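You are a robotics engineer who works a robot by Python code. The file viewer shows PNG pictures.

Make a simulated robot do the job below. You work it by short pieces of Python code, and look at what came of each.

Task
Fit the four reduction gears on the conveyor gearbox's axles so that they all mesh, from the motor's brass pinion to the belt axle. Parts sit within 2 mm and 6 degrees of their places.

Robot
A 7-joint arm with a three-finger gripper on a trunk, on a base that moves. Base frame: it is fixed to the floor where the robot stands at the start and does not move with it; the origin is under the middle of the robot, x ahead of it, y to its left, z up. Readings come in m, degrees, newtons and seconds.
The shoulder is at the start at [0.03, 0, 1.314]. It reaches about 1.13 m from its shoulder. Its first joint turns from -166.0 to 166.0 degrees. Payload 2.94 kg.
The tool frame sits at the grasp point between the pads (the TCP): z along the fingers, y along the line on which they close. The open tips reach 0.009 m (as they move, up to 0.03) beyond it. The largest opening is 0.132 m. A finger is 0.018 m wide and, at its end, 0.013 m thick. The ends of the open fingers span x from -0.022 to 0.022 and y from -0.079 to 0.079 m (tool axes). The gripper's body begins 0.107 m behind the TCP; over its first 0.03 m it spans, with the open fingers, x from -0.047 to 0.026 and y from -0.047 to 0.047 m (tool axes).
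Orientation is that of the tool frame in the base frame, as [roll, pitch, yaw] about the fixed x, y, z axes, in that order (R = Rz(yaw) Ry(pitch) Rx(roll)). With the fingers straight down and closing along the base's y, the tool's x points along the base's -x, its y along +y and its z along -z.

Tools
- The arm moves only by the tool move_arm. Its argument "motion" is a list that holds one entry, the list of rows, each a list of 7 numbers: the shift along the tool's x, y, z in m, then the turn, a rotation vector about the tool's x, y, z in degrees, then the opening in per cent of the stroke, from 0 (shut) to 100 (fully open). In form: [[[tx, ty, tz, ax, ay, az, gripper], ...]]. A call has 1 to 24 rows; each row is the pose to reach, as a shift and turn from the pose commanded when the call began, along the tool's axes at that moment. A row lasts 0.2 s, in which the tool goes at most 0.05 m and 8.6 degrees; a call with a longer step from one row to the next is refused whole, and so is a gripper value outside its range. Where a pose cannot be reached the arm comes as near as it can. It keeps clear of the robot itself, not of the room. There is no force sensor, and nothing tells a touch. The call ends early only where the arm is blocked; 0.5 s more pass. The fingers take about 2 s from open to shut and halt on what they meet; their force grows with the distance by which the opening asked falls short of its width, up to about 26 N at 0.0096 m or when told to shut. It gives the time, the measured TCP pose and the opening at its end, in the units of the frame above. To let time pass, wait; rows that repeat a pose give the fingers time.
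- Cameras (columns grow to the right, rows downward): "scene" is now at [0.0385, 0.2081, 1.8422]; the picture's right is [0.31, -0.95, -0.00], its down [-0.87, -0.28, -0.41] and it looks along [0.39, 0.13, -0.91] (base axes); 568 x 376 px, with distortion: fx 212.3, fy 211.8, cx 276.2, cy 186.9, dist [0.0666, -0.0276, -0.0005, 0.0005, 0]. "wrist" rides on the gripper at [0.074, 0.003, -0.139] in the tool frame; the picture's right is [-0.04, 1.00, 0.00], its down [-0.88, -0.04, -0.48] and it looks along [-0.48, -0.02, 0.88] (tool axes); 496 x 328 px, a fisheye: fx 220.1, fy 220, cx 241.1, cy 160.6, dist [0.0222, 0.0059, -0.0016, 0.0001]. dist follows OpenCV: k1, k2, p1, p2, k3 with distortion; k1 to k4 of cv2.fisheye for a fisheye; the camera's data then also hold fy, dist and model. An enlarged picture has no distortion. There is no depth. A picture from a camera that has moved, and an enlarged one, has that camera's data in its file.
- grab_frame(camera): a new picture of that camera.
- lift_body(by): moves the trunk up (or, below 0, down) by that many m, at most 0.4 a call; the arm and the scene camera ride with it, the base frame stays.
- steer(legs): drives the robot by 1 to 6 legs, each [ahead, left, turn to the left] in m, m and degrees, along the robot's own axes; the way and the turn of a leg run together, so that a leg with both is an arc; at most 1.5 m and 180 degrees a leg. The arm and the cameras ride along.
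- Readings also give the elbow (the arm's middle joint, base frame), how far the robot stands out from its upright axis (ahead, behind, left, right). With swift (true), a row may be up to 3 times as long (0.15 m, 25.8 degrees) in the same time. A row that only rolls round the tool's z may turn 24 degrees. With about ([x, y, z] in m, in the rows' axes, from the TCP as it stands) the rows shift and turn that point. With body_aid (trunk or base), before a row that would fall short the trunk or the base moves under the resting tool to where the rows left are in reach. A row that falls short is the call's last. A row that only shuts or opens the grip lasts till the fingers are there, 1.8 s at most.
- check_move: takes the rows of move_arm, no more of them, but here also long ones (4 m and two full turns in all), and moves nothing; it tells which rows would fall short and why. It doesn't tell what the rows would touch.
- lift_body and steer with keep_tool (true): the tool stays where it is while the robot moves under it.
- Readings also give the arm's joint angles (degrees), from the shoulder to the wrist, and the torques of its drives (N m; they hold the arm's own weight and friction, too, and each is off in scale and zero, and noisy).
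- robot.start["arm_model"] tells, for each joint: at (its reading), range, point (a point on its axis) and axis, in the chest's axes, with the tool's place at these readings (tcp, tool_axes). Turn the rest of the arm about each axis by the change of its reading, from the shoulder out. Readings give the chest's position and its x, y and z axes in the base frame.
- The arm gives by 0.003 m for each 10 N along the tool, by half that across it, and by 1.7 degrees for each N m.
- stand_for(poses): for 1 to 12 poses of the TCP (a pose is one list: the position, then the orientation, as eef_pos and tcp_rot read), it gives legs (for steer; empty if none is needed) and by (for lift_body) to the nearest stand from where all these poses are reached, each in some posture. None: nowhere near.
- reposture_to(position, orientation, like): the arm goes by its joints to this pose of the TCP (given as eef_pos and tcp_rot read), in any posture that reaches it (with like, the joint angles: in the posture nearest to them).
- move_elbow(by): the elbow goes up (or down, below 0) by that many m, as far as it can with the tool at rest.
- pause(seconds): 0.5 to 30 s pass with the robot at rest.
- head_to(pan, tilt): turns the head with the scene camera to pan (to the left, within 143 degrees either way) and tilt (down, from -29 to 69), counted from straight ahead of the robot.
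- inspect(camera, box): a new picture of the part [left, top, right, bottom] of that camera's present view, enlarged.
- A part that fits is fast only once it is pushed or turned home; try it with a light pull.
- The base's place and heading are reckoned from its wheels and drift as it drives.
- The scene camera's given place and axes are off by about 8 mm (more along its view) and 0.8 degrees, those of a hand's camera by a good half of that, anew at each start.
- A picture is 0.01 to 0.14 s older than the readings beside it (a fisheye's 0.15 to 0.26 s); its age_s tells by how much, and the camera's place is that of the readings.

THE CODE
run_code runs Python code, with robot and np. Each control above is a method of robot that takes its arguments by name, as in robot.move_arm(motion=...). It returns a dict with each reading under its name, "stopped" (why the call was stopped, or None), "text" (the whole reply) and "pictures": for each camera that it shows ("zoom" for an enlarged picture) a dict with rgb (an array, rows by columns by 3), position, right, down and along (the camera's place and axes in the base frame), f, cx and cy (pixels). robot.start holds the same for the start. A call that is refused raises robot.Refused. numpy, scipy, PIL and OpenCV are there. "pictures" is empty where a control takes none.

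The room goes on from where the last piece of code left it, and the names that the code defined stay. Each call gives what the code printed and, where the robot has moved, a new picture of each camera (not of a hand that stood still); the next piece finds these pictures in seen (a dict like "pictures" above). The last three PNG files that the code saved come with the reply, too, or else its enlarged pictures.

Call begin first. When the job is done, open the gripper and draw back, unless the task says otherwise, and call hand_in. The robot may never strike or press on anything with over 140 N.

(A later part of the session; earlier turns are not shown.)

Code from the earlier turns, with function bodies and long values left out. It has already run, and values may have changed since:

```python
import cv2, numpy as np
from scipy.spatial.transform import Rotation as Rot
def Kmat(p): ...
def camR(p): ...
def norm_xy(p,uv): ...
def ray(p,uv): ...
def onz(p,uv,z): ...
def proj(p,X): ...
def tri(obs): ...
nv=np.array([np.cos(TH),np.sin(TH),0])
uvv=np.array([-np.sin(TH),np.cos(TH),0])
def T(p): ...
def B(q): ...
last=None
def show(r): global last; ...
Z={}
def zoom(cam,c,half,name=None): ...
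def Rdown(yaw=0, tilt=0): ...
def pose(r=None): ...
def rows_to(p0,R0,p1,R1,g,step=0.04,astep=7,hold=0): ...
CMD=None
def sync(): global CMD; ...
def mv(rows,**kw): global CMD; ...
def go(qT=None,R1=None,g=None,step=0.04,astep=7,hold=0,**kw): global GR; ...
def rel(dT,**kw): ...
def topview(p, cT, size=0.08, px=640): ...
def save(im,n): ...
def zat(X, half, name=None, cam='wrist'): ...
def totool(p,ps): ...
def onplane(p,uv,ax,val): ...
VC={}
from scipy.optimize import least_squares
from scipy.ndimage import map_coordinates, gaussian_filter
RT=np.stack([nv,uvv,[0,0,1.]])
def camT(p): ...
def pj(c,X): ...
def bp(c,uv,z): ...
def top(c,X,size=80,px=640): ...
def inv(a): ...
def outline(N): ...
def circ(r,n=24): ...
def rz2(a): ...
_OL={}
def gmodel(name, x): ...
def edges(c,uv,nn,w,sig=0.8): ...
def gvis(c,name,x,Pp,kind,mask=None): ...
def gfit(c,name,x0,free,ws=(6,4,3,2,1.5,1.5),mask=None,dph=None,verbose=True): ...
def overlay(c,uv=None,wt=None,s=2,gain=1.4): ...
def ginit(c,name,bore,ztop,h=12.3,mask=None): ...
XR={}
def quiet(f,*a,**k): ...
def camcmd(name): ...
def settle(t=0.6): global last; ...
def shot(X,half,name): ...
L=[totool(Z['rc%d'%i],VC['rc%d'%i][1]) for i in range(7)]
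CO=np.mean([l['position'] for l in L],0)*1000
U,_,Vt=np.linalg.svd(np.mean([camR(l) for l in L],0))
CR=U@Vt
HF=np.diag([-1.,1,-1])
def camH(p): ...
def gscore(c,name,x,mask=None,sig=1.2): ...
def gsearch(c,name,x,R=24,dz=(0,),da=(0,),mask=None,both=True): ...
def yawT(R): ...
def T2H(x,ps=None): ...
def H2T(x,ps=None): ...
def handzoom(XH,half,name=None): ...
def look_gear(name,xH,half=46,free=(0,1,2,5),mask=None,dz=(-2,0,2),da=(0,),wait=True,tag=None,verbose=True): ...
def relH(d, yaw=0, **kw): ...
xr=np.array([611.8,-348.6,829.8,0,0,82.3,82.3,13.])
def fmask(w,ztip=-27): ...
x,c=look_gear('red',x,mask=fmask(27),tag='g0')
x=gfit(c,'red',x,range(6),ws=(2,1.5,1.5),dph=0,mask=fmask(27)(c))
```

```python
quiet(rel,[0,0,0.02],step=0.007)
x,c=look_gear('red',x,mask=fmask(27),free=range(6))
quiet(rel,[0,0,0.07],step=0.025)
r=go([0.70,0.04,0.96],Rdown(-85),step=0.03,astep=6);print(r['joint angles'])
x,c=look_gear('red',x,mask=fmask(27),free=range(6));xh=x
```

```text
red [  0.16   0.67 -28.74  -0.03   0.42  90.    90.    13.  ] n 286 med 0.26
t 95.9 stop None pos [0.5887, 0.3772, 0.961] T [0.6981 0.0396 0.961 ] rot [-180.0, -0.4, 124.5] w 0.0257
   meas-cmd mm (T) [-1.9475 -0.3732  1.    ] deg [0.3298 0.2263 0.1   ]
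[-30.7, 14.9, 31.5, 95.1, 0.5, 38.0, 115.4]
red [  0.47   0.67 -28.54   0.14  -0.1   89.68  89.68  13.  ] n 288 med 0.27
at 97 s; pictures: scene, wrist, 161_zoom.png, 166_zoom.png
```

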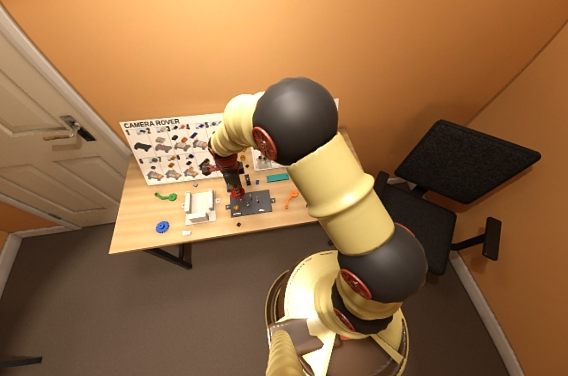

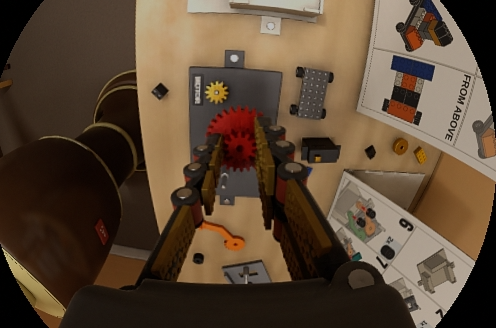

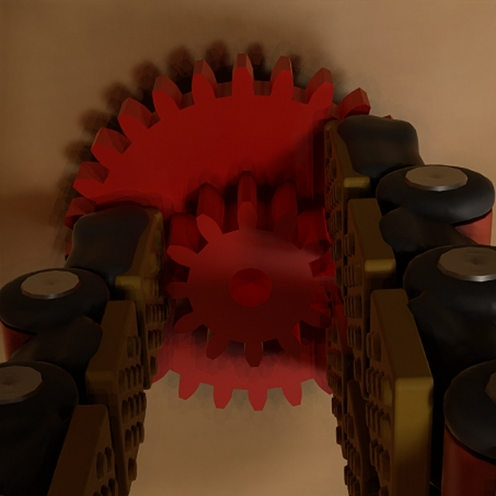

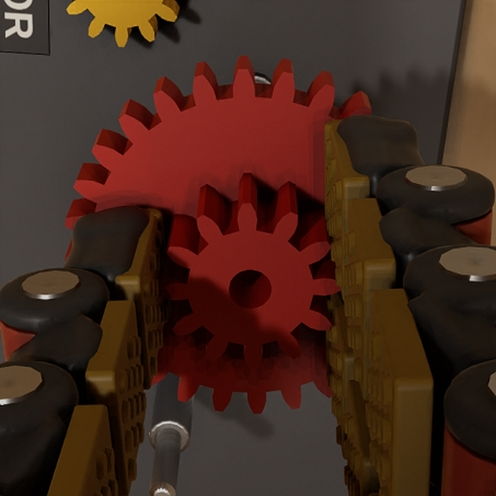

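```python
TARG={'mot':([664,62,835],34),'a12':([689,24,842],34),'a34':([696,-23,862],38),'belt':([650,-42,830],30)}
SV={}
def survey(name,keys=None,whole=True):
    settle();f=robot.grab_frame(camera='wrist')['pictures']['wrist'];out={}
    for k in (TARG if keys is None else keys):
        X,h=TARG[k];d=np.linalg.norm(B(np.array(X)/1000)-f['position'])
        cc=proj(f,B(np.array(X)/1000));h=max(30,h*0.25/d)
        try: out[k]=camT(zoom('wrist',cc,h))
        except robot.Refused as e: print(k,e)
    if whole: out['all']=camT(zoom('wrist',proj(f,B([0.688,0.0,0.83])),92))
    SV[name]=out;return out
for i,q in enumerate([(0.69,-0.07,0.945),(0.63,-0.07,0.945),(0.75,-0.07,0.945),(0.69,-0.13,0.945)]):
    quiet(go,q);o=survey('s%d'%i)
    print([v['o'].round(1) for v in o.values()])
save(np.vstack([np.hstack([v['rgb'] for v in SV['s%d'%i].values()]) for i in (0,1)]),'a')
save(np.vstack([np.hstack([v['rgb'] for v in SV['s%d'%i].values()]) for i in (2,3)]),'b')
```

```text
mot -21 is not a number from 0 to 328
Traceback (most recent call last):
  File "code25", line 14, in <module>
    quiet(go,q);o=survey('s%d'%i)
                  ~~~~~~^^^^^^^^^
  File "code25", line 11, in survey
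    if whole: out['all']=camT(zoom('wrist',proj(f,B([0.688,0.0,0.83])),92))
                              ~~~~^^^^^^^^^^^^^^^^^^^^^^^^^^^^^^^^^^^^^^^^
  File "code6", line 8, in zoom
    r=robot.inspect(camera=cam,box=box)
Refused: -4 is not a number from 0 to 328
at 98 s; pictures: scene, wrist, 171_zoom.png, 172_zoom.png, 173_zoom.png
```

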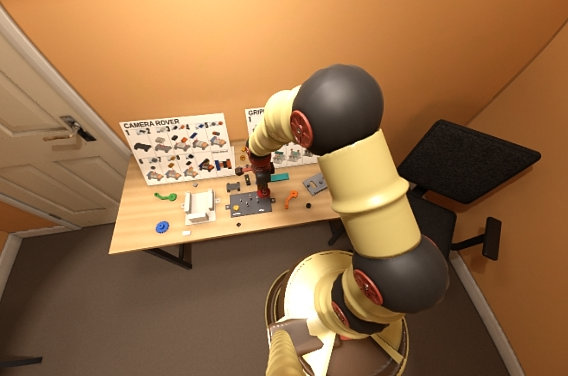

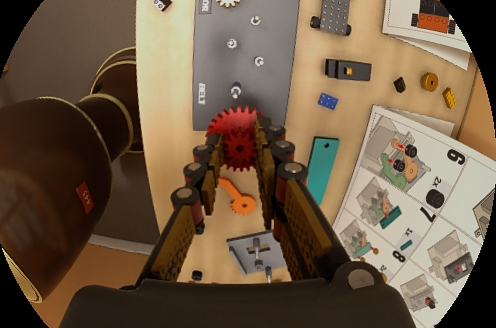

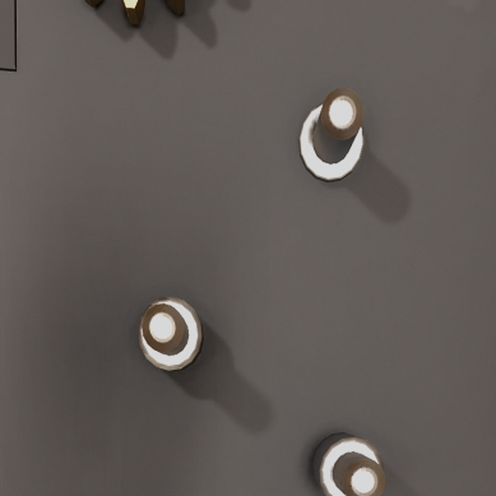

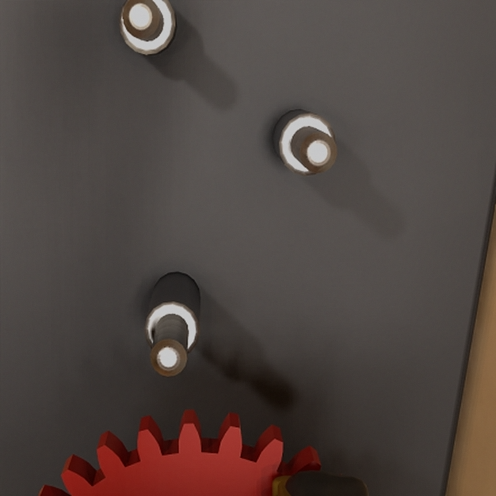

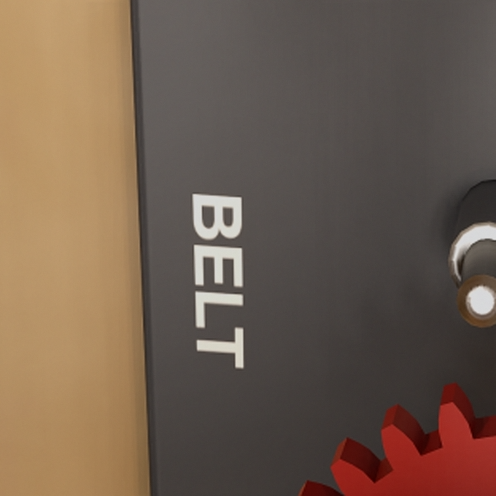

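```python
def zoom(cam,c,half,name=None):
    W,H=(496,328) if cam=='wrist' else (568,376)
    hx=half;hy=half*H/W
    c=(np.clip(c[0],hx,W-hx),np.clip(c[1],hy,H-hy))
    box=[int(round(c[0]-hx)),int(round(c[1]-hy)),int(round(c[0]+hx)),int(round(c[1]+hy))]
    p=robot.inspect(camera=cam,box=box)['pictures']['zoom']
    if name: Z[name]=p
    return p
for i,(q,yw) in enumerate([((0.69,-0.045,0.95),-85),((0.62,-0.03,0.95),-85),((0.75,-0.03,0.95),-85),((0.76,0.0,0.95),0),((0.73,0.07,0.95),0)]):
    quiet(go,q,Rdown(yw),step=0.03,astep=6);o=survey('s%d'%i)
    print([v['o'].round(1) for v in o.values()])
save(np.vstack([np.hstack([v['rgb'] for v in SV['s%d'%i].values()]) for i in (0,1,2)]),'a')
save(np.vstack([np.hstack([v['rgb'] for v in SV['s%d'%i].values()]) for i in (3,4)]),'b')
```

```text
[array([ 687.8,   30. , 1089.4]), array([ 687.8,   30. , 1089.4]), array([ 687.8,   30. , 1089.4]), array([ 687.8,   30. , 1089.4]), array([ 687.8,   30. , 1089.4])]
[array([ 619. ,   44. , 1089.8]), array([ 619. ,   44. , 1089.8]), array([ 619. ,   44. , 1089.8]), array([ 619. ,   44. , 1089.8]), array([ 619. ,   44. , 1089.8])]
[array([ 746.4,   46.1, 1091. ]), array([ 746.4,   46.1, 1091. ]), array([ 746.4,   46.1, 1091. ]), array([ 746.4,   46.1, 1091. ]), array([ 746.4,   46.1, 1091. ])]
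[array([ 686.3,    4.1, 1090.5]), array([ 686.3,    4.1, 1090.5]), array([ 686.3,    4.1, 1090.5]), array([ 686.3,    4.1, 1090.5]), array([ 686.3,    4.1, 1090.5])]
[array([ 658.3,   73.4, 1090.3]), array([ 658.3,   73.4, 1090.3]), array([ 658.3,   73.4, 1090.3]), array([ 658.3,   73.4, 1090.3]), array([ 658.3,   73.4, 1090.3])]
at 109 s; pictures: scene, wrist
```

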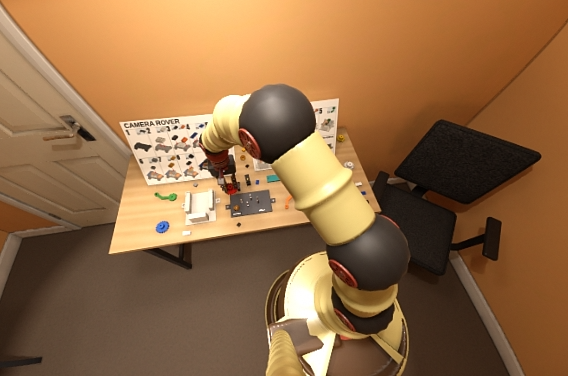

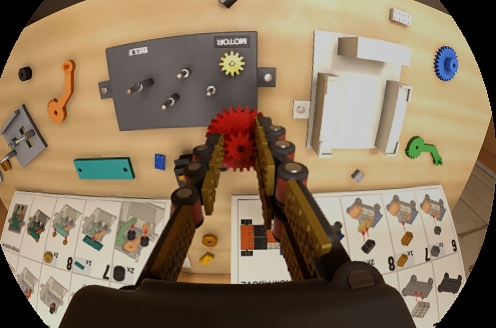

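```python
for j,ii in enumerate([(0,1),(2,3),(4,)]):
    save(np.vstack([np.hstack([SV['s%d'%i][k]['rgb'] for k in ('mot','a12','a34','all')]) for i in ii]),'sv%d'%j)
```

```text
at 109 s; pictures: sv0.png, sv1.png, sv2.png
```

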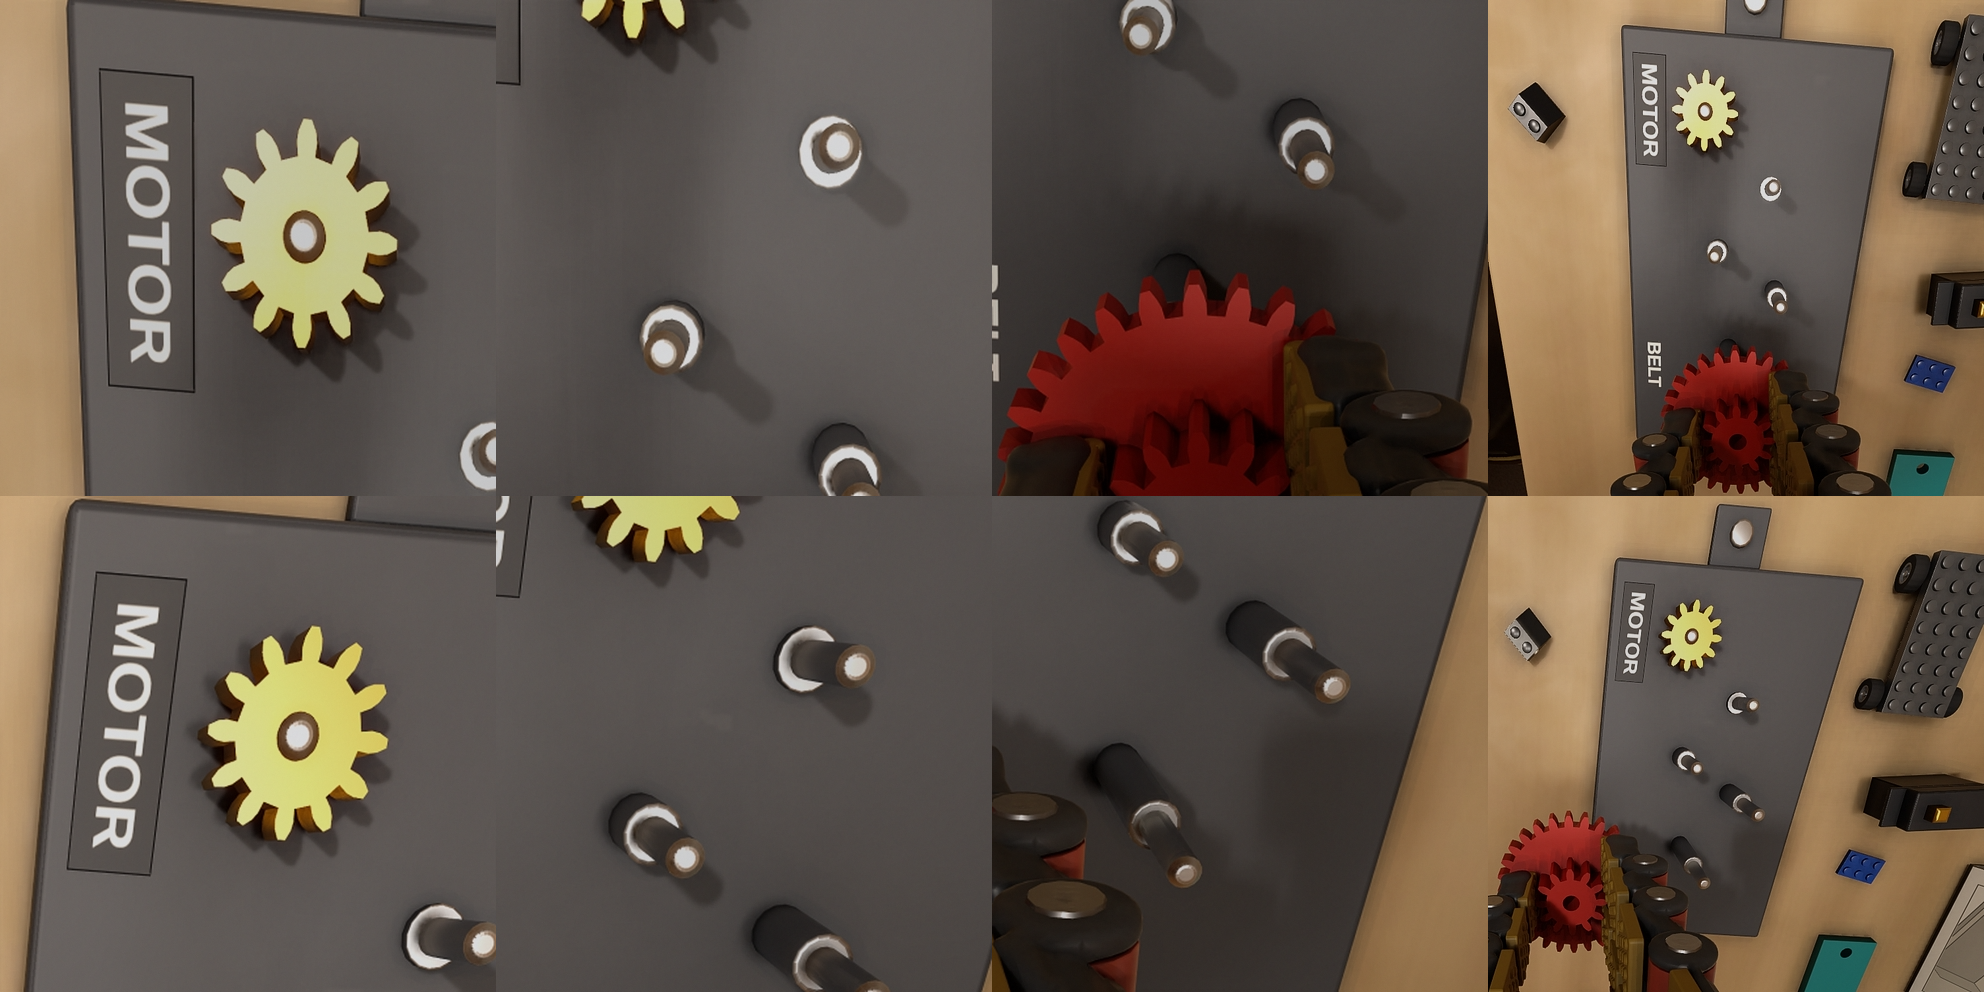

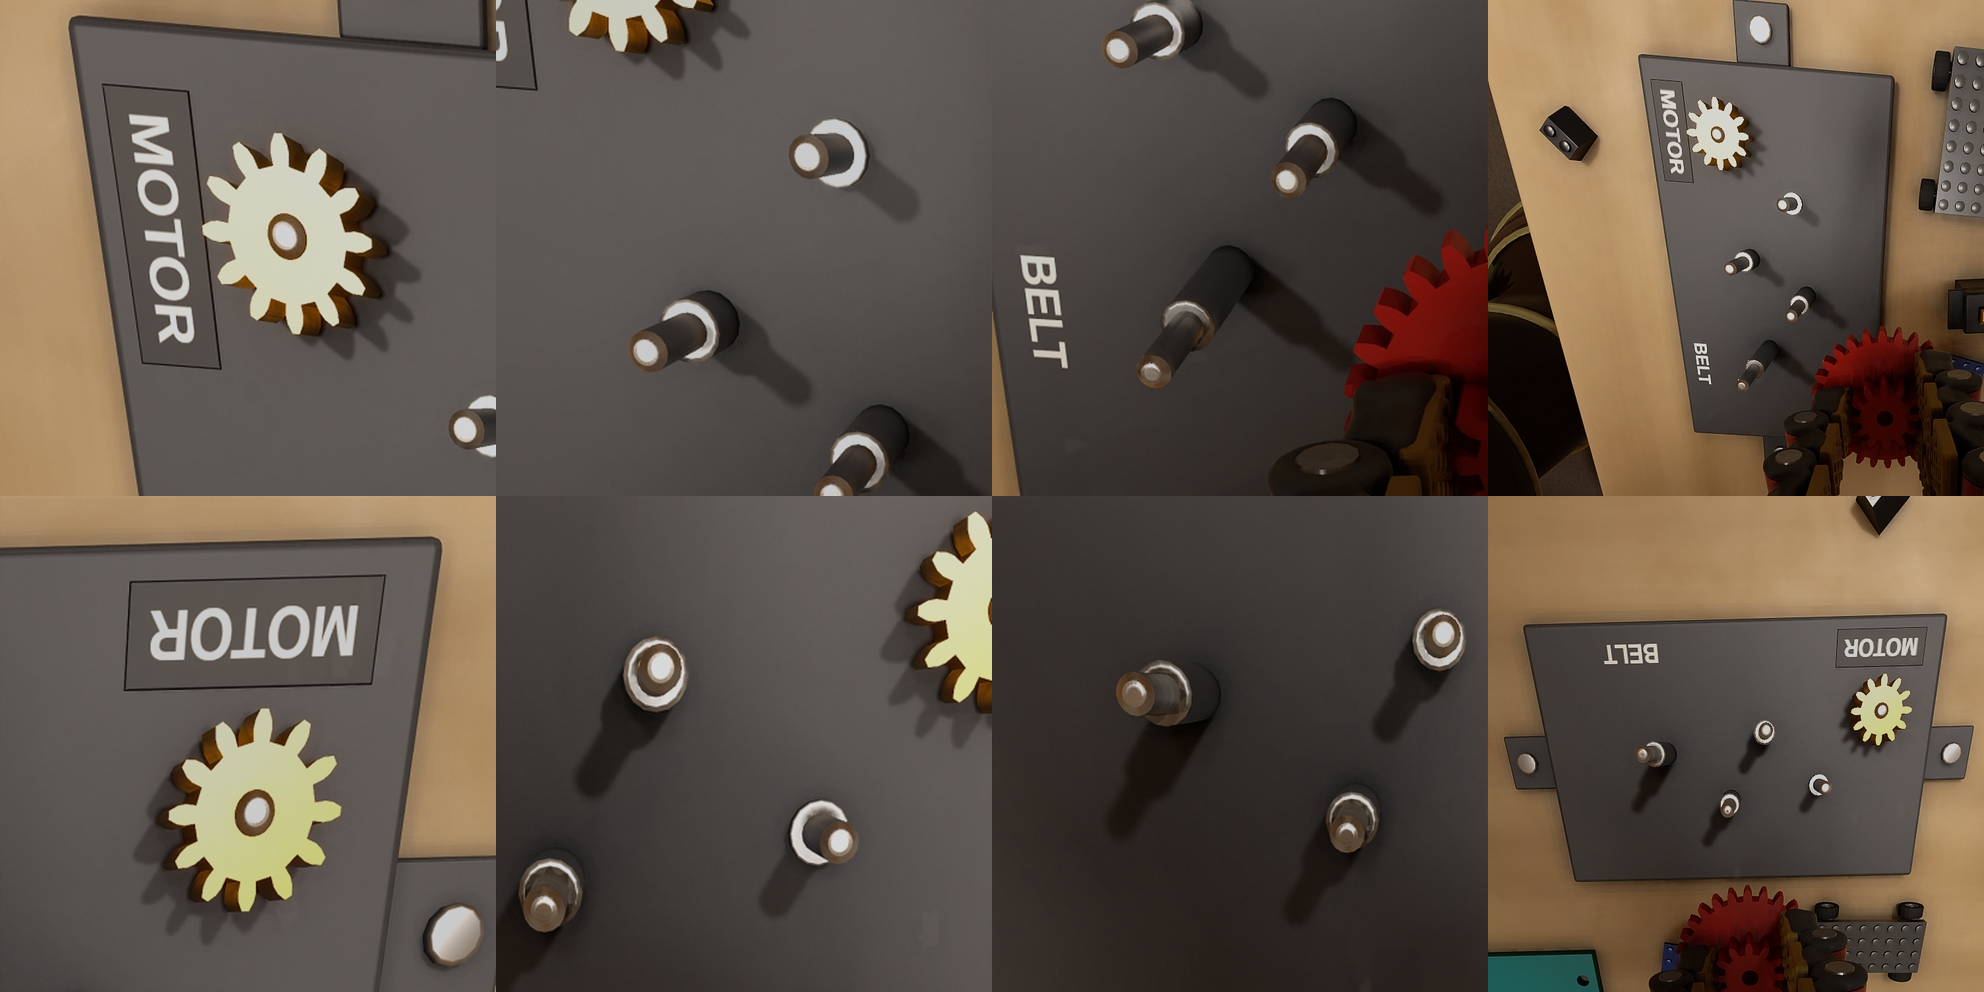

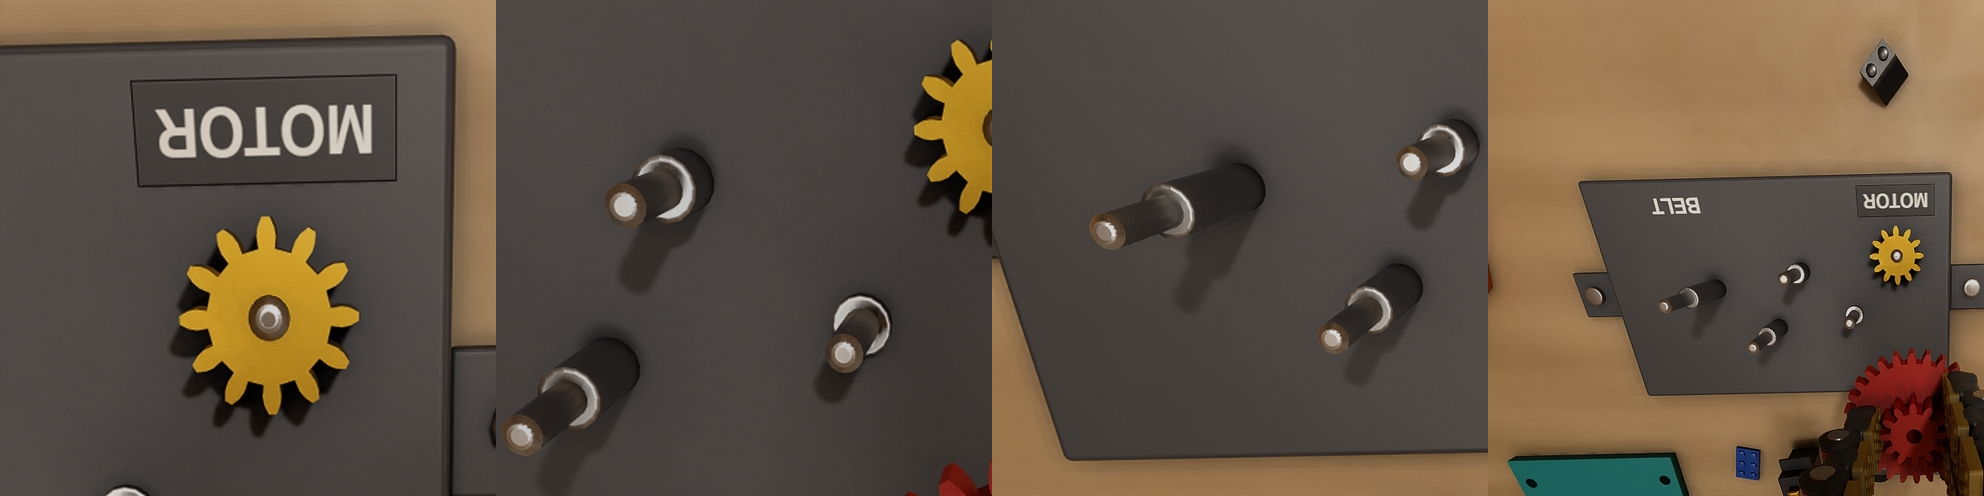

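```python
PK={'s0':{'mot':dict(M=(303,235),LA=(100,69),LB=(193,77),LC=(194.5,391.5),LD=(109,385)),'a12':dict(A1=(343,146),C1=(334,152),A2=(167,353),C2=(176,338)),'a34':dict(A3=(324,170),C3=(314,145))},
's1':{'mot':dict(M=(298,238),LA=(96,76),LB=(187,83.5),LC=(150,379),LD=(67.5,372)),'a12':dict(A1=(359,170),C1=(310,164),A2=(189.5,362.5),C2=(155,336)),'a34':dict(A3=(340,190.5),C3=(295,157),A4=(192,376.5),C4=(163,327))},
's2':{'mot':dict(M=(285,236),LA=(103,85),LB=(188,91),LC=(221,369),LD=(142.5,363)),'a12':dict(A1=(310,156),C1=(341,153),A2=(150,352),C2=(194,330)),'a34':dict(A3=(295,181),C3=(319,147),A4=(161,372),C4=(196,325))},
's3':{'mot':dict(M=(256.5,315.5),LA=(385,79),LB=(371.5,188),LC=(124.5,194),LD=(130.5,86)),'a12':dict(A1=(343.5,345),C1=(324,336),A2=(164,170),C2=(160,178)),'a34':dict(A3=(355,337),C3=(360,321),A4=(142,196),C4=(175,196))},
's4':{'mot':dict(M=(268.5,319),LA=(396.5,74),LB=(396.5,180.5),LC=(138.5,186.5),LD=(131,81)),'a12':dict(A1=(348,354),C1=(364,325),A2=(128,206),C2=(171,189)),'a34':dict(A3=(339,338),C3=(373,308),A4=(113,232),C4=(177,210))}}
def adj(c,d):
    q=dict(c);q['o']=c['o']+d[:3];q['R']=Rot.from_rotvec(d[3:6],degrees=True).as_matrix()@c['R'];return q
def pts_of(m):
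    D={}
    for i in range(4):
        D['C%d'%(i+1)]=np.r_[m[2*i:2*i+2],m[8]+i*m[9]];D['A%d'%(i+1)]=np.r_[m[2*i:2*i+2],m[8]+i*m[9]+m[10]]
    D['M']=m[11:14]
    for j,k in enumerate(['LA','LB','LC','LD']): D[k]=np.r_[m[15+2*j:17+2*j],m[14]]
    return D
m0=np.r_[701.7,37.6,677.7,10.4,707,-7.4,684.2,-38.3,831.5,11.3,23,671.1,63.9,843,830,np.concatenate([bp(SV['s3']['mot'],PK['s3']['mot'][k],830)[:2] for k in['LA','LB','LC','LD']])]
VN=list(PK)
def res(y):
    m=y[:23];D=pts_of(m);r=[]
    for i,v in enumerate(VN):
        d=y[23+6*i:29+6*i]
        c0=SV[v]['mot']
        r+=list((d[:3]-c0['R']@y[-6:-3])/0.6)+list((d[3:]-c0['R']@y[-3:])/0.12)
        for k,o in PK[v].items():
            c=adj(SV[v][k],d)
            for n,uv in o.items(): r+=list((pj(c,D[n])[0]-uv)/(1.2 if n[0]=='C' else 0.6))
    r+=list(y[-6:-3]/1.5)+list(y[-3:]/0.4)
    return np.array(r)
so=least_squares(res,np.r_[m0,np.zeros(6*len(VN)+6)]);y=so.x;print(np.sqrt(np.mean(so.fun**2)))
PM=y[:23];D=pts_of(PM)
for k,v in D.items(): print(k,v.round(2))
print(PM[8:11]);print(y[23:].reshape(-1,6).round(2))
for a,b in [('M','A1'),('A1','A2'),('A2','A3'),('A3','A4')]: print(a,b,np.linalg.norm((D[a]-D[b])[:2]).round(2))
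DV={v:y[23+6*i:29+6*i] for i,v in enumerate(VN)};MOUNT=y[-6:]
for v in VN:
    c=adj(SV[v]['mot'],DV[v]);x=ginit(c,'motor',pj(c,np.r_[D['M'][:2],842])[0],842,h=0);x=gfit(c,'motor',x,[0,1,2,6])
xm=x
```

```text
0.6990032252665551
C1 [701.4   38.84 835.02]
A1 [701.4   38.84 859.  ]
C2 [678.12  12.   845.87]
A2 [678.12  12.   869.85]
C3 [706.89  -5.29 856.73]
A3 [706.89  -5.29 880.7 ]
C4 [684.9  -35.67 867.58]
A4 [684.9  -35.67 891.56]
M [671.65  64.82 846.63]
LA [640.49  84.98 833.03]
LB [654.2   84.78 833.03]
LC [653.51  45.41 833.03]
LD [639.84  45.67 833.03]
[835.0204  10.854   23.975 ]
[[ 1.08  0.64  0.43 -0.26  0.26  0.03]
 [ 1.47  0.69  0.41 -0.36  0.29  0.16]
 [ 1.6   0.11 -0.18 -0.38  0.21  0.05]
 [-0.15  1.63 -0.3  -0.29 -0.26  0.12]
 [-0.77  1.19 -0.45 -0.26 -0.32  0.2 ]
 [ 1.35 -0.4  -0.19 -0.31 -0.18 -0.22]]
M A1 39.5
A1 A2 35.53
A2 A3 33.56
A3 A4 37.5
motor [671.59  64.9  844.55   0.     0.     0.    -1.05   0.  ] n 144 med 0.28
motor [671.92  64.82 844.73   0.     0.     0.    29.03   0.  ] n 144 med 0.26
motor [672.17  64.62 843.34   0.     0.     0.     4.75   0.  ] n 61 med 0.61
motor [671.67  64.98 844.63   0.     0.     0.    -0.98   0.  ] n 144 med 0.25
motor [671.75  64.66 844.51   0.     0.     0.    29.     0.  ] n 144 med 0.22
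at 109 s; pictures: none, as the robot has not moved
```

```python
SVC={}
for nm,q in [('v0',(0.76,0.0,0.94)),('v1',(0.76,0.0,1.0)),('v2',(0.76,0.0,1.06)),('v3',(0.76,0.0,0.94))]:
    quiet(go,q,Rdown(0),step=0.03);o=survey(nm);SVC[nm]=CMD;print(o['mot']['o'].round(1))
def text_edges(c,X,z,hn,hu):
    px=640;size=64;im=top(c,np.r_[X,z],size,px).astype(float);g=gaussian_filter(np.sqrt(im+4).sum(2),1.2)
    gy,gx=np.gradient(g);mag=np.hypot(gx,gy)
    E=cv2.Canny((gx*1000).astype(np.int16),(gy*1000).astype(np.int16),mag.max()*250,mag.max()*400,L2gradient=True)
    rr,cc=np.nonzero(E);Pn=np.c_[-(rr-(px-1)/2),-(cc-(px-1)/2)]*size/px
    Nn=np.c_[-gy[rr,cc],-gx[rr,cc]];Nn/=np.linalg.norm(Nn,axis=1,keepdims=True)
    k=(np.abs(Pn[:,0])<hn)&(np.abs(Pn[:,1])<hu);Pn=Pn[k][::6];Nn=Nn[k][::6]
    Pp=np.c_[Pn+X,np.full(len(Pn),z)];Nn=np.c_[Nn,np.zeros(len(Nn))]
    uv,nn=pjn(c,Pp,Nn);off,st=edges(c,uv,nn,1.5);k=st>0.3
    return bp(c,(uv+off[:,None]*nn)[k],z),Nn[k]
def pjn(c,Pp,Nn):
    uv=pj(c,Pp);tg=pj(c,Pp+0.1*np.cross([0,0,1],Nn))-uv;nn=np.c_[tg[:,1],-tg[:,0]];return uv,nn/np.linalg.norm(nn,axis=1,keepdims=True)
cm_=adj(SV['s4']['mot'],DV['s4']);cb_=adj(SV['s3']['belt'],DV['s3'])
TXM=text_edges(cm_,np.mean([D[k][:2] for k in('LA','LB','LC','LD')],0),PM[14],5.3,18)
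Xb=bp(adj(SV['s3']['all'],DV['s3']),(143,158),PM[14]);print(Xb)
TXB=text_edges(cb_,Xb[:2],PM[14],5.3,14)
print(len(TXM[0]),len(TXB[0]))
save(np.hstack([overlay(adj(SV['s2']['mot'],DV['s2']),pj(adj(SV['s2']['mot'],DV['s2']),TXM[0])),overlay(adj(SV['s2']['belt'],DV['s2']),pj(adj(SV['s2']['belt'],DV['s2']),TXB[0]))]),'a')
```

```text
[ 687.4    4.5 1080.4]
[ 687.3    4.6 1139.7]
[ 687.2    4.4 1200.4]
[ 686.5    3.7 1081.5]
[645.119  -47.0763 833.0334]
304 221
at 117 s; pictures: scene, wrist, a.png
```

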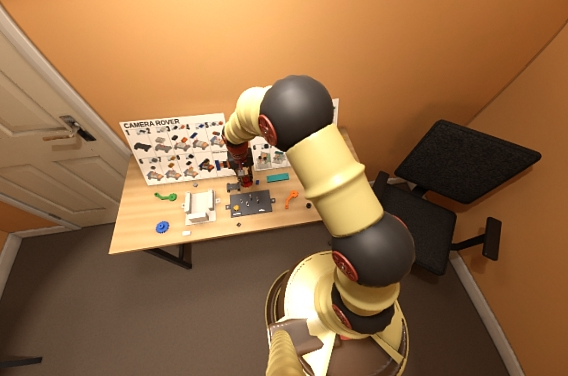

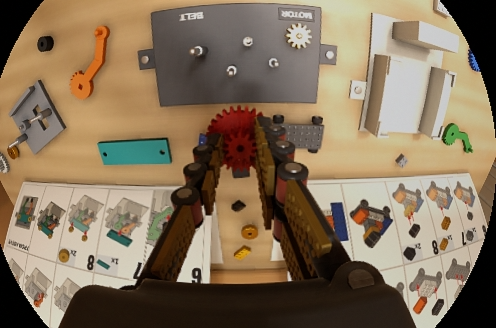

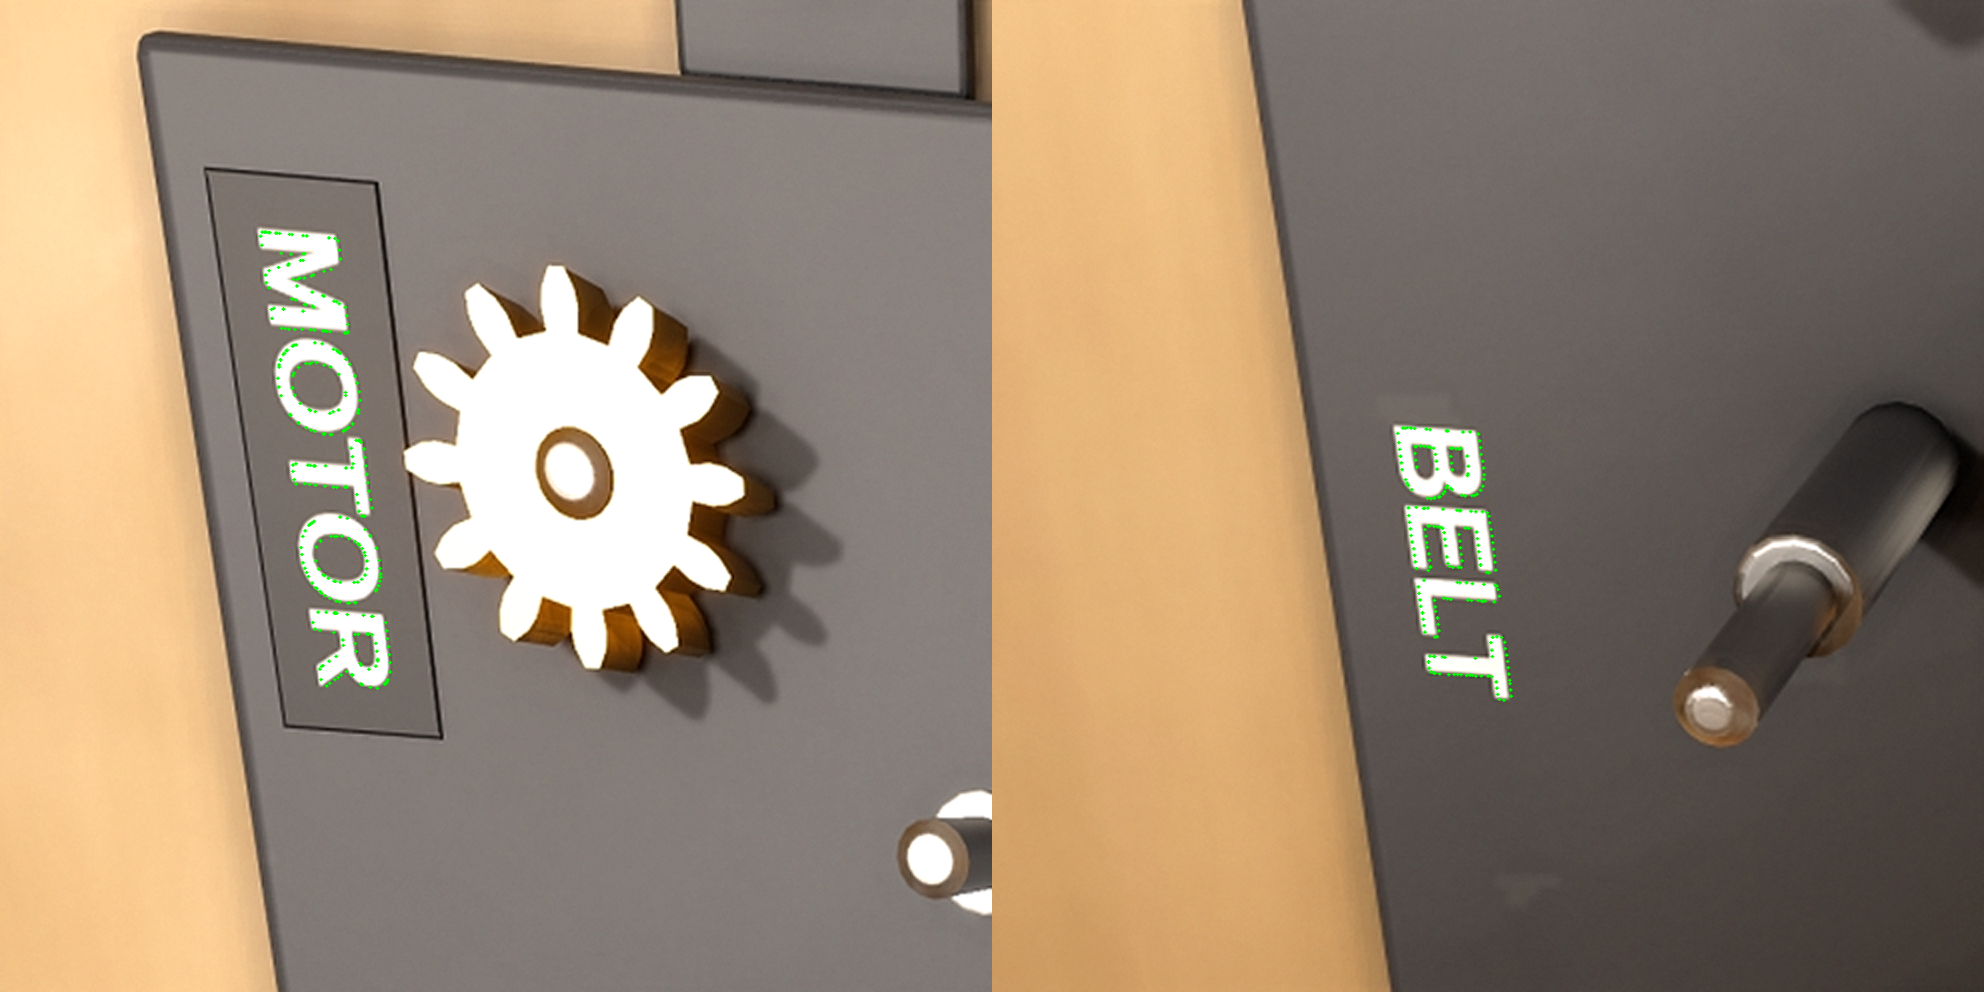

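```python
def locate(c,Pp,Nn,X0,R=14,thr=0.35):
    # Nn points towards the bright side
    if 'L' not in c:
        g=np.sqrt(c['rgb'].astype(float).mean(2)+4);c['L']=[gaussian_filter(g,1.0,order=o) for o in((0,1),(1,0))]
    gx,gy=c['L'];H,W=gx.shape
    uv,nn=pjn(c,Pp,Nn);sg=np.sign(((pj(c,Pp+0.05*Nn)-uv)*nn).sum(1));nn=nn*sg[:,None]
    if (uv.min()<4) or (uv.max()>W-5): return None
    sh=np.array([(i,j) for i in range(-R,R+1) for j in range(-R,R+1)])
    I=np.round(uv[None]+sh[:,None]).astype(int);a=np.clip(I[...,0],0,W-1);b=np.clip(I[...,1],0,H-1)
    g=gx[b,a]*nn[:,0]+gy[b,a]*nn[:,1];s_=(g/(np.hypot(gx[b,a],gy[b,a])+0.2)).mean(1);k=s_.argmax();d=sh[k].astype(float);q=s_[k]
    if q<thr: return None
    ts=np.arange(-2.5,2.51,0.25)
    for it in range(3):
        S=(uv+d)[:,None]+ts[None,:,None]*nn[:,None]
        G=map_coordinates(gx,[S[...,1],S[...,0]],order=1,mode='nearest')*nn[:,0:1]+map_coordinates(gy,[S[...,1],S[...,0]],order=1,mode='nearest')*nn[:,1:2]
        mx=G.max(1);Wt=np.clip(G-0.6*mx[:,None],0,None)+1e-9;off=(Wt*ts).sum(1)/Wt.sum(1);w=np.clip(mx/np.median(mx),0,1)
        so=least_squares(lambda y:(nn@y[:2]+y[2]-off)*w,np.zeros(3),loss='cauchy',f_scale=0.4);d+=so.x[:2]
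    return pj(c,X0)[0]+d,q
LM={}
def mk(name,Pp,Nn,X0,key): LM[name]=dict(P=Pp-X0,N=Nn,X=np.array(X0,float),key=key)
for nm,(Pp,Nn),key in(('TM',TXM,'mot'),('TB',TXB,'belt')):
    um=np.median(Pp[:,1])
    for sfx,k in(('a',Pp[:,1]>um),('b',Pp[:,1]<=um)): mk(nm+sfx,Pp[k],Nn[k],Pp[k].mean(0),key)
p_,n_=circ(1.6,24)
for nm,key in(('A1','a12'),('A2','a12'),('A3','a34'),('A4','a34')): mk(nm,np.c_[p_,np.zeros(24)]+D[nm],np.c_[-n_,np.zeros(24)],D[nm],key)
Pp,Nn,_=gmodel('motor',np.r_[671.7,64.85,845.3,0,0,0,-1,0]);mk('MP',Pp,-Nn,np.array([671.7,64.85,845.3]),'mot')
def mountd(c): return np.r_[c['R']@MOUNT[:3],c['R']@MOUNT[3:]]
def measure(v,d,R=14,names=None):
    out={}
    for n,l in LM.items():
        if l['key'] not in SV[v] or (names and n not in names): continue
        c=adj(SV[v][l['key']],d);r=locate(c,l['P']+l['X'],l['N'],l['X'],R)
        if r is not None: out[n]=(r[0],r[1],r[0]-pj(c,l['X'])[0])
    return out
MS={}
for v in VN+['v0','v1','v2','v3']:
    d=DV.get(v,mountd(SV[v]['mot']));MS[v]=measure(v,d,R=18 if v[0]=='v' else 8)
    print(v,{n:(tuple(a[2].round(1).tolist()),round(float(a[1]),2)) for n,a in MS[v].items()})
```

```text
s0 {'TMa': ((-0.6, -1.4), 0.88), 'TMb': ((-0.6, -1.1), 0.89), 'TBa': ((-0.9, -1.5), 0.9), 'TBb': ((-0.9, -1.6), 0.9), 'A1': ((-0.1, 0.1), 0.81), 'A2': ((-0.3, 0.1), 0.84), 'A3': ((-1.0, -0.8), 0.86), 'MP': ((-0.4, 0.4), 0.89)}
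s1 {'TMa': ((0.5, -0.9), 0.89), 'TMb': ((0.6, -0.5), 0.89), 'A1': ((-0.3, -0.5), 0.82), 'A2': ((-0.3, -0.3), 0.84), 'A3': ((0.0, -0.2), 0.8), 'A4': ((0.3, 0.3), 0.79), 'MP': ((0.6, 0.7), 0.9)}
s2 {'TMa': ((-1.2, -1.5), 0.89), 'TMb': ((-1.2, -1.2), 0.9), 'TBa': ((-1.5, -0.9), 0.89), 'TBb': ((-1.6, -1.0), 0.9), 'A1': ((0.2, -0.1), 0.78), 'A2': ((-0.8, -0.1), 0.83), 'A3': ((-1.0, -0.6), 0.87), 'A4': ((-2.0, -0.6), 0.8), 'MP': ((-0.7, -0.0), 0.91)}
s3 {'TMa': ((0.8, -0.2), 0.89), 'TMb': ((0.7, -0.1), 0.89), 'TBa': ((-0.0, 0.0), 0.9), 'TBb': ((0.1, 0.0), 0.91), 'A1': ((-0.5, -0.7), 0.86), 'A2': ((-0.1, 0.4), 0.83), 'A3': ((0.8, 1.0), 0.62), 'A4': ((-1.0, 1.1), 0.63), 'MP': ((-0.2, 0.1), 0.9)}
s4 {'TMa': ((0.0, -0.0), 0.9), 'TMb': ((0.0, 0.0), 0.91), 'TBa': ((0.7, -0.5), 0.89), 'TBb': ((1.0, -0.6), 0.9), 'A1': ((-0.1, -1.9), 0.83), 'A2': ((0.9, -1.4), 0.83), 'A3': ((0.8, -0.4), 0.83), 'A4': ((0.9, -0.5), 0.75), 'MP': ((-1.0, 0.1), 0.9)}
v0 {'TMa': ((-3.3, 1.5), 0.89), 'TMb': ((-3.2, 1.5), 0.89), 'TBa': ((-4.0, 1.7), 0.9), 'TBb': ((-4.1, 1.7), 0.9), 'A1': ((-4.3, 1.5), 0.85), 'A2': ((-4.1, 2.6), 0.83), 'A3': ((-2.8, 2.8), 0.57), 'A4': ((-4.7, 3.0), 0.62), 'MP': ((-4.2, 1.6), 0.9)}
v1 {'TMa': ((-0.0, 6.2), 0.89), 'TMb': ((0.1, 6.1), 0.9), 'TBa': ((0.8, 5.4), 0.9), 'TBb': ((1.1, 5.3), 0.91), 'A1': ((-0.6, 5.3), 0.86), 'A2': ((0.2, 6.3), 0.84), 'A3': ((-0.1, 6.6), 0.65), 'A4': ((-0.2, 6.4), 0.67), 'MP': ((-1.0, 6.0), 0.9)}
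v2 {'TMa': ((-0.4, -2.7), 0.88), 'TMb': ((-0.8, -2.8), 0.89), 'TBa': ((-3.3, -4.2), 0.9), 'TBb': ((-3.4, -4.3), 0.9), 'A1': ((-2.2, -2.1), 0.87), 'A2': ((-2.5, -3.1), 0.86), 'A3': ((-2.9, 0.0), 0.68), 'A4': ((-4.3, -1.7), 0.74), 'MP': ((-1.5, -2.0), 0.9)}
v3 {'TMa': ((-1.9, -2.3), 0.89), 'TMb': ((-2.5, -2.4), 0.88), 'TBa': ((-5.9, -3.9), 0.9), 'TBb': ((-6.1, -4.0), 0.91), 'A1': ((-5.1, -1.4), 0.85), 'A2': ((-5.7, -1.6), 0.83), 'A3': ((-4.8, 0.1), 0.62), 'A4': ((-7.7, -1.1), 0.64), 'MP': ((-3.6, -1.4), 0.9)}
at 117 s; pictures: none, as the robot has not moved
```

```python
VA=list(MS);TN=['TMa','TMb','TBa','TBb']
def pts2(m):
    D={}
    for i in range(4):
        D['C%d'%(i+1)]=np.r_[m[2*i:2*i+2],m[8]+i*m[9]];D['A%d'%(i+1)]=np.r_[m[2*i:2*i+2],m[8]+i*m[9]+m[10]]
    D['MP']=m[11:14]
    for j,k in enumerate(TN): D[k]=np.r_[m[16+2*j:18+2*j],m[14+j//2]]
    return D
m0=np.r_[PM[:11],671.7,64.85,845.3,833,833,np.concatenate([LM[k]['X'][:2] for k in TN])]
def res2(y):
    D=pts2(y[:24]);r=[(y[14]-y[15])/0.3];oz={}
    for i,v in enumerate(VA):
        d=y[24+6*i:30+6*i];c0=SV[v]['mot'];oz[v]=c0['o'][2]+d[2]
        r+=list((d[:3]-c0['R']@y[-6:-3])/0.7)+list((d[3:]-c0['R']@y[-3:])/0.15)
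        for n,a in MS[v].items(): r+=list((pj(adj(SV[v][LM[n]['key']],d),D[n])[0]-a[0])/(0.6 if n[0]=='A' else 0.2))
        for k,o in PK.get(v,{}).items():
            for n,uv in o.items():
                if n[0]=='C': r+=list((pj(adj(SV[v][k],d),D[n])[0]-uv)/1.2)
    r+=list(y[-6:-3]/1.5)+list(y[-3:]/0.4)
    r+=[(oz['v1']-oz['v0']-60)/0.4,(oz['v2']-oz['v1']-60)/0.4,(oz['v2']-oz['v3']-120)/0.4]
    return np.array(r)
so=least_squares(res2,np.r_[m0,np.zeros(6*len(VA)+6)]);y=so.x;print(np.sqrt(np.mean(so.fun**2)),so.fun[-3:])
PM2=y[:24];D=pts2(PM2)
for k,v in D.items(): print(k,v.round(2))
print(PM2[8:11]);print(y[24:].reshape(-1,6).round(2))
for a,b in [('MP','A1'),('A1','A2'),('A2','A3'),('A3','A4')]: print(a,b,np.linalg.norm((D[a]-D[b])[:2]).round(2))
DV={v:y[24+6*i:30+6*i] for i,v in enumerate(VA)};MOUNT=y[-6:]
for v in VA:
    c=adj(SV[v]['mot'],DV[v]);x=gfit(c,'motor',np.r_[D['MP'],0,0,0,-1,0],[0,1,2,6],ws=(3,2,1.5))
```

```text
0.6218634168557533 [ 0.1289  0.0683 -0.9162]
C1 [701.46  38.84 832.01]
A1 [701.46  38.84 856.2 ]
C2 [677.96  11.74 843.14]
A2 [677.96  11.74 867.33]
C3 [707.13  -5.68 854.27]
A3 [707.13  -5.68 878.45]
C4 [684.89 -36.48 865.39]
A4 [684.89 -36.48 889.58]
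MP [671.47  65.03 842.97]
TMa [646.64  74.37 830.58]
TMb [646.38  56.97 830.58]
TBa [644.58 -40.78 830.37]
TBb [644.43 -53.02 830.37]
[832.0128  11.1263  24.1876]
[[ 1.14  1.08  0.61 -0.39  0.27  0.08]
 [ 0.97  0.8   0.46 -0.37  0.36  0.18]
 [ 2.43  0.32 -0.26 -0.4   0.25  0.14]
 [-0.21  1.28 -0.38 -0.28 -0.25  0.11]
 [-0.87  1.52  0.03 -0.23 -0.25  0.24]
 [-0.81  1.55 -0.2  -0.25 -0.32  0.11]
 [-1.12  1.24  0.55 -0.3  -0.26  0.17]
 [-0.71  1.32 -0.12 -0.24 -0.4   0.23]
 [-0.33  2.16 -0.85 -0.36 -0.32  0.2 ]
 [ 1.47 -0.62 -0.31 -0.33 -0.17 -0.27]]
MP A1 39.82
A1 A2 35.87
A2 A3 33.98
A3 A4 37.98
motor [671.59  64.79 844.61   0.     0.     0.    -1.     0.  ] n 144 med 0.27
motor [671.12  64.88 844.67   0.     0.     0.    -0.96   0.  ] n 144 med 0.25
motor [672.13  64.88 845.03   0.     0.     0.    -0.97   0.  ] n 144 med 0.21
motor [671.56  64.65 844.56   0.     0.     0.    -1.     0.  ] n 144 med 0.25
motor [671.37  65.12 844.95   0.     0.     0.    -0.97   0.  ] n 144 med 0.22
motor [671.54  64.69 844.29   0.     0.     0.    -1.03   0.  ] n 144 med 0.24
motor [671.57  64.59 845.16   0.     0.     0.    -0.99   0.  ] n 144 med 0.25
motor [671.58  64.56 845.82   0.     0.     0.    -1.     0.  ] n 144 med 0.22
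motor [671.56  64.63 844.53   0.     0.     0.    -0.99   0.  ] n 144 med 0.24
at 117 s; pictures: none, as the robot has not moved
```

```python
def outline(N):
    rp=float(N); rb=rp*np.cos(np.radians(20)); rr=rp-2.4; rt=rp+1.7
    ha=lambda r:1.42/rp+inv(np.radians(20))-(inv(np.arccos(rb/r)) if r>rb else 0)
    hr=min(ha(rr)*rr,1.5)/rr
    prof=[(rr,hr),(rp,ha(rp)),(rt,ha(rt-0.1))]
    pts=[];nrm=[]
    for k in range(N):
        a0=2*np.pi*k/N
        V=np.array([(r*np.cos(a0-h),r*np.sin(a0-h)) for r,h in prof]+[(r*np.cos(a0+h),r*np.sin(a0+h)) for r,h in prof[::-1]]+[(rr*np.cos(a0+2*np.pi/N-hr),rr*np.sin(a0+2*np.pi/N-hr))])
        for i,ts in enumerate([(0.45,0.8),(0.3,0.7),(0.35,0.65),(0.3,0.7),(0.2,0.55),(0.35,0.65)]):
            e=V[i+1]-V[i];n=np.array([e[1],-e[0]])/np.linalg.norm(e)
            for t in ts: pts.append(V[i]+t*e);nrm.append(n)
    return np.array(pts),np.array(nrm)
_OL.clear()
c=camT(Z['r3']);x=gfit(c,'red',XR['r3'],range(8),ws=(2,1.5,1.5))
tp=bp(c,(251,81),x[2]);print('thickness?',[(t,pj(c,tp-[0,0,t])[0].round(1)) for t in(7,8,9,10)],'seen 67.5')
for n in LM:
    LM[n]['P']=LM[n]['P']*(1.008 if n[0]=='T' else 1);LM[n]['X']=D[n]
def setMP(ph):
    Pp,Nn,_=gmodel('motor',np.r_[D['MP'],0,0,0,ph,0]);mk('MP',Pp,-Nn,D['MP'],'mot')
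setMP(-1)
PRI=np.zeros(3)  # shift of the base frame since the survey
def pfit(v,names=None,R=22,sp=1.0,verbose=True):
    c0=next(iter(SV[v].values()));d0=mountd(c0);d0[:3]+=PRI;d=d0.copy()
    for it in range(2):
        ms=measure(v,d,R=R if it==0 else 5,names=[n for n in(names or LM) if it or n[0]!='A'])
        ms={n:a for n,a in ms.items() if a[1]>0.55}
        def f(d):
            r=list((d-d0)[:3]/sp)+list((d-d0)[3:]/0.12)
            for n,a in ms.items(): r+=list((pj(adj(SV[v][LM[n]['key']],d),LM[n]['X'])[0]-a[0])/(0.7 if n[0]=='A' else 0.25))
            return np.array(r)
        so=least_squares(f,d,loss='soft_l1',f_scale=2);d=so.x
    if verbose: print('pfit',list(ms),(d-d0).round(2),'rms',np.sqrt(np.mean(so.fun[6:]**2)).round(2) if len(ms) else None)
    DV[v]=d;return d,ms
def meshphase(Xp,php,M,Xw,N):
    th=np.degrees(np.arctan2(Xw[1]-Xp[1],Xw[0]-Xp[0]));a=((th-php)*M/360)%1
    return th+180-(0.5-a)*360/N
wrap=lambda a,p:(a+p/2)%p-p/2
NV=0
def hover_meas(name,xh,w,keys=('mot','a12','a34','belt'),names=None,free=(0,1,2,5),sp=1.0,R=22):
    global NV
    NV+=1;v='h%d'%NV;survey(v,keys,whole=False);d,ms=pfit(v,names,sp=sp,R=R)
    xh,cH=look_gear(name,xh,mask=fmask(w),wait=False,tag=v+'g',free=free,half=46 if name in('red','blue') else 42)
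    c=adj(camT(Z[v+'g']),d);SV[v]['gear']=camT(Z[v+'g'])
    X=c['o']+c['R']@(cH['R'].T@(xh[:3]-cH['o']))
    x0=xh.copy();x0[:3]=X;x0[3:5]=0;yw=yawT(pose()[1]);x0[5]+=yw;x0[6]+=yw
    xp=gfit(c,name,x0,[0,1,2,5],ws=(3,2,1.5),dph=0,mask=fmask(w)(cH))
    return xh,xp,v,c
xh[3:5]=0
quiet(go,[0.7015,0.039,0.935],Rdown(-85),step=0.03,astep=6)
xh,xp,v,c=hover_meas('red',xh,27)
ph=meshphase(D['MP'],-1,12,D['A1'],28)
print('offset',D['A1'][:2]-xp[:2],'dphase',wrap(ph-xp[5],360/28))
save(np.hstack([SV[v][k]['rgb'] for k in SV[v] if k!='a12']),'a')
```

```text
red [ 611.15 -349.65  828.3     0.14    0.62    5.05   22.17   12.98] n 485 med 0.27
thickness? [(7, array([250.9,  68.5])), (8, array([250.9,  66.8])), (9, array([250.9,  65. ])), (10, array([250.8,  63.3]))] seen 67.5
pfit ['TMa', 'TMb', 'A4', 'MP'] [ 0.24 -1.23  0.48 -0.08 -0.05  0.  ] rms 0.28
red [  0.74   0.64 -29.18   0.     0.    89.66  89.66  13.  ] n 291 med 0.27
red [702.44  38.41 907.7    0.     0.     4.92   4.92  13.  ] n 288 med 0.28
offset [-0.9749  0.4314] dphase -5.384671186206164
at 121 s; pictures: scene, wrist, a.png
```

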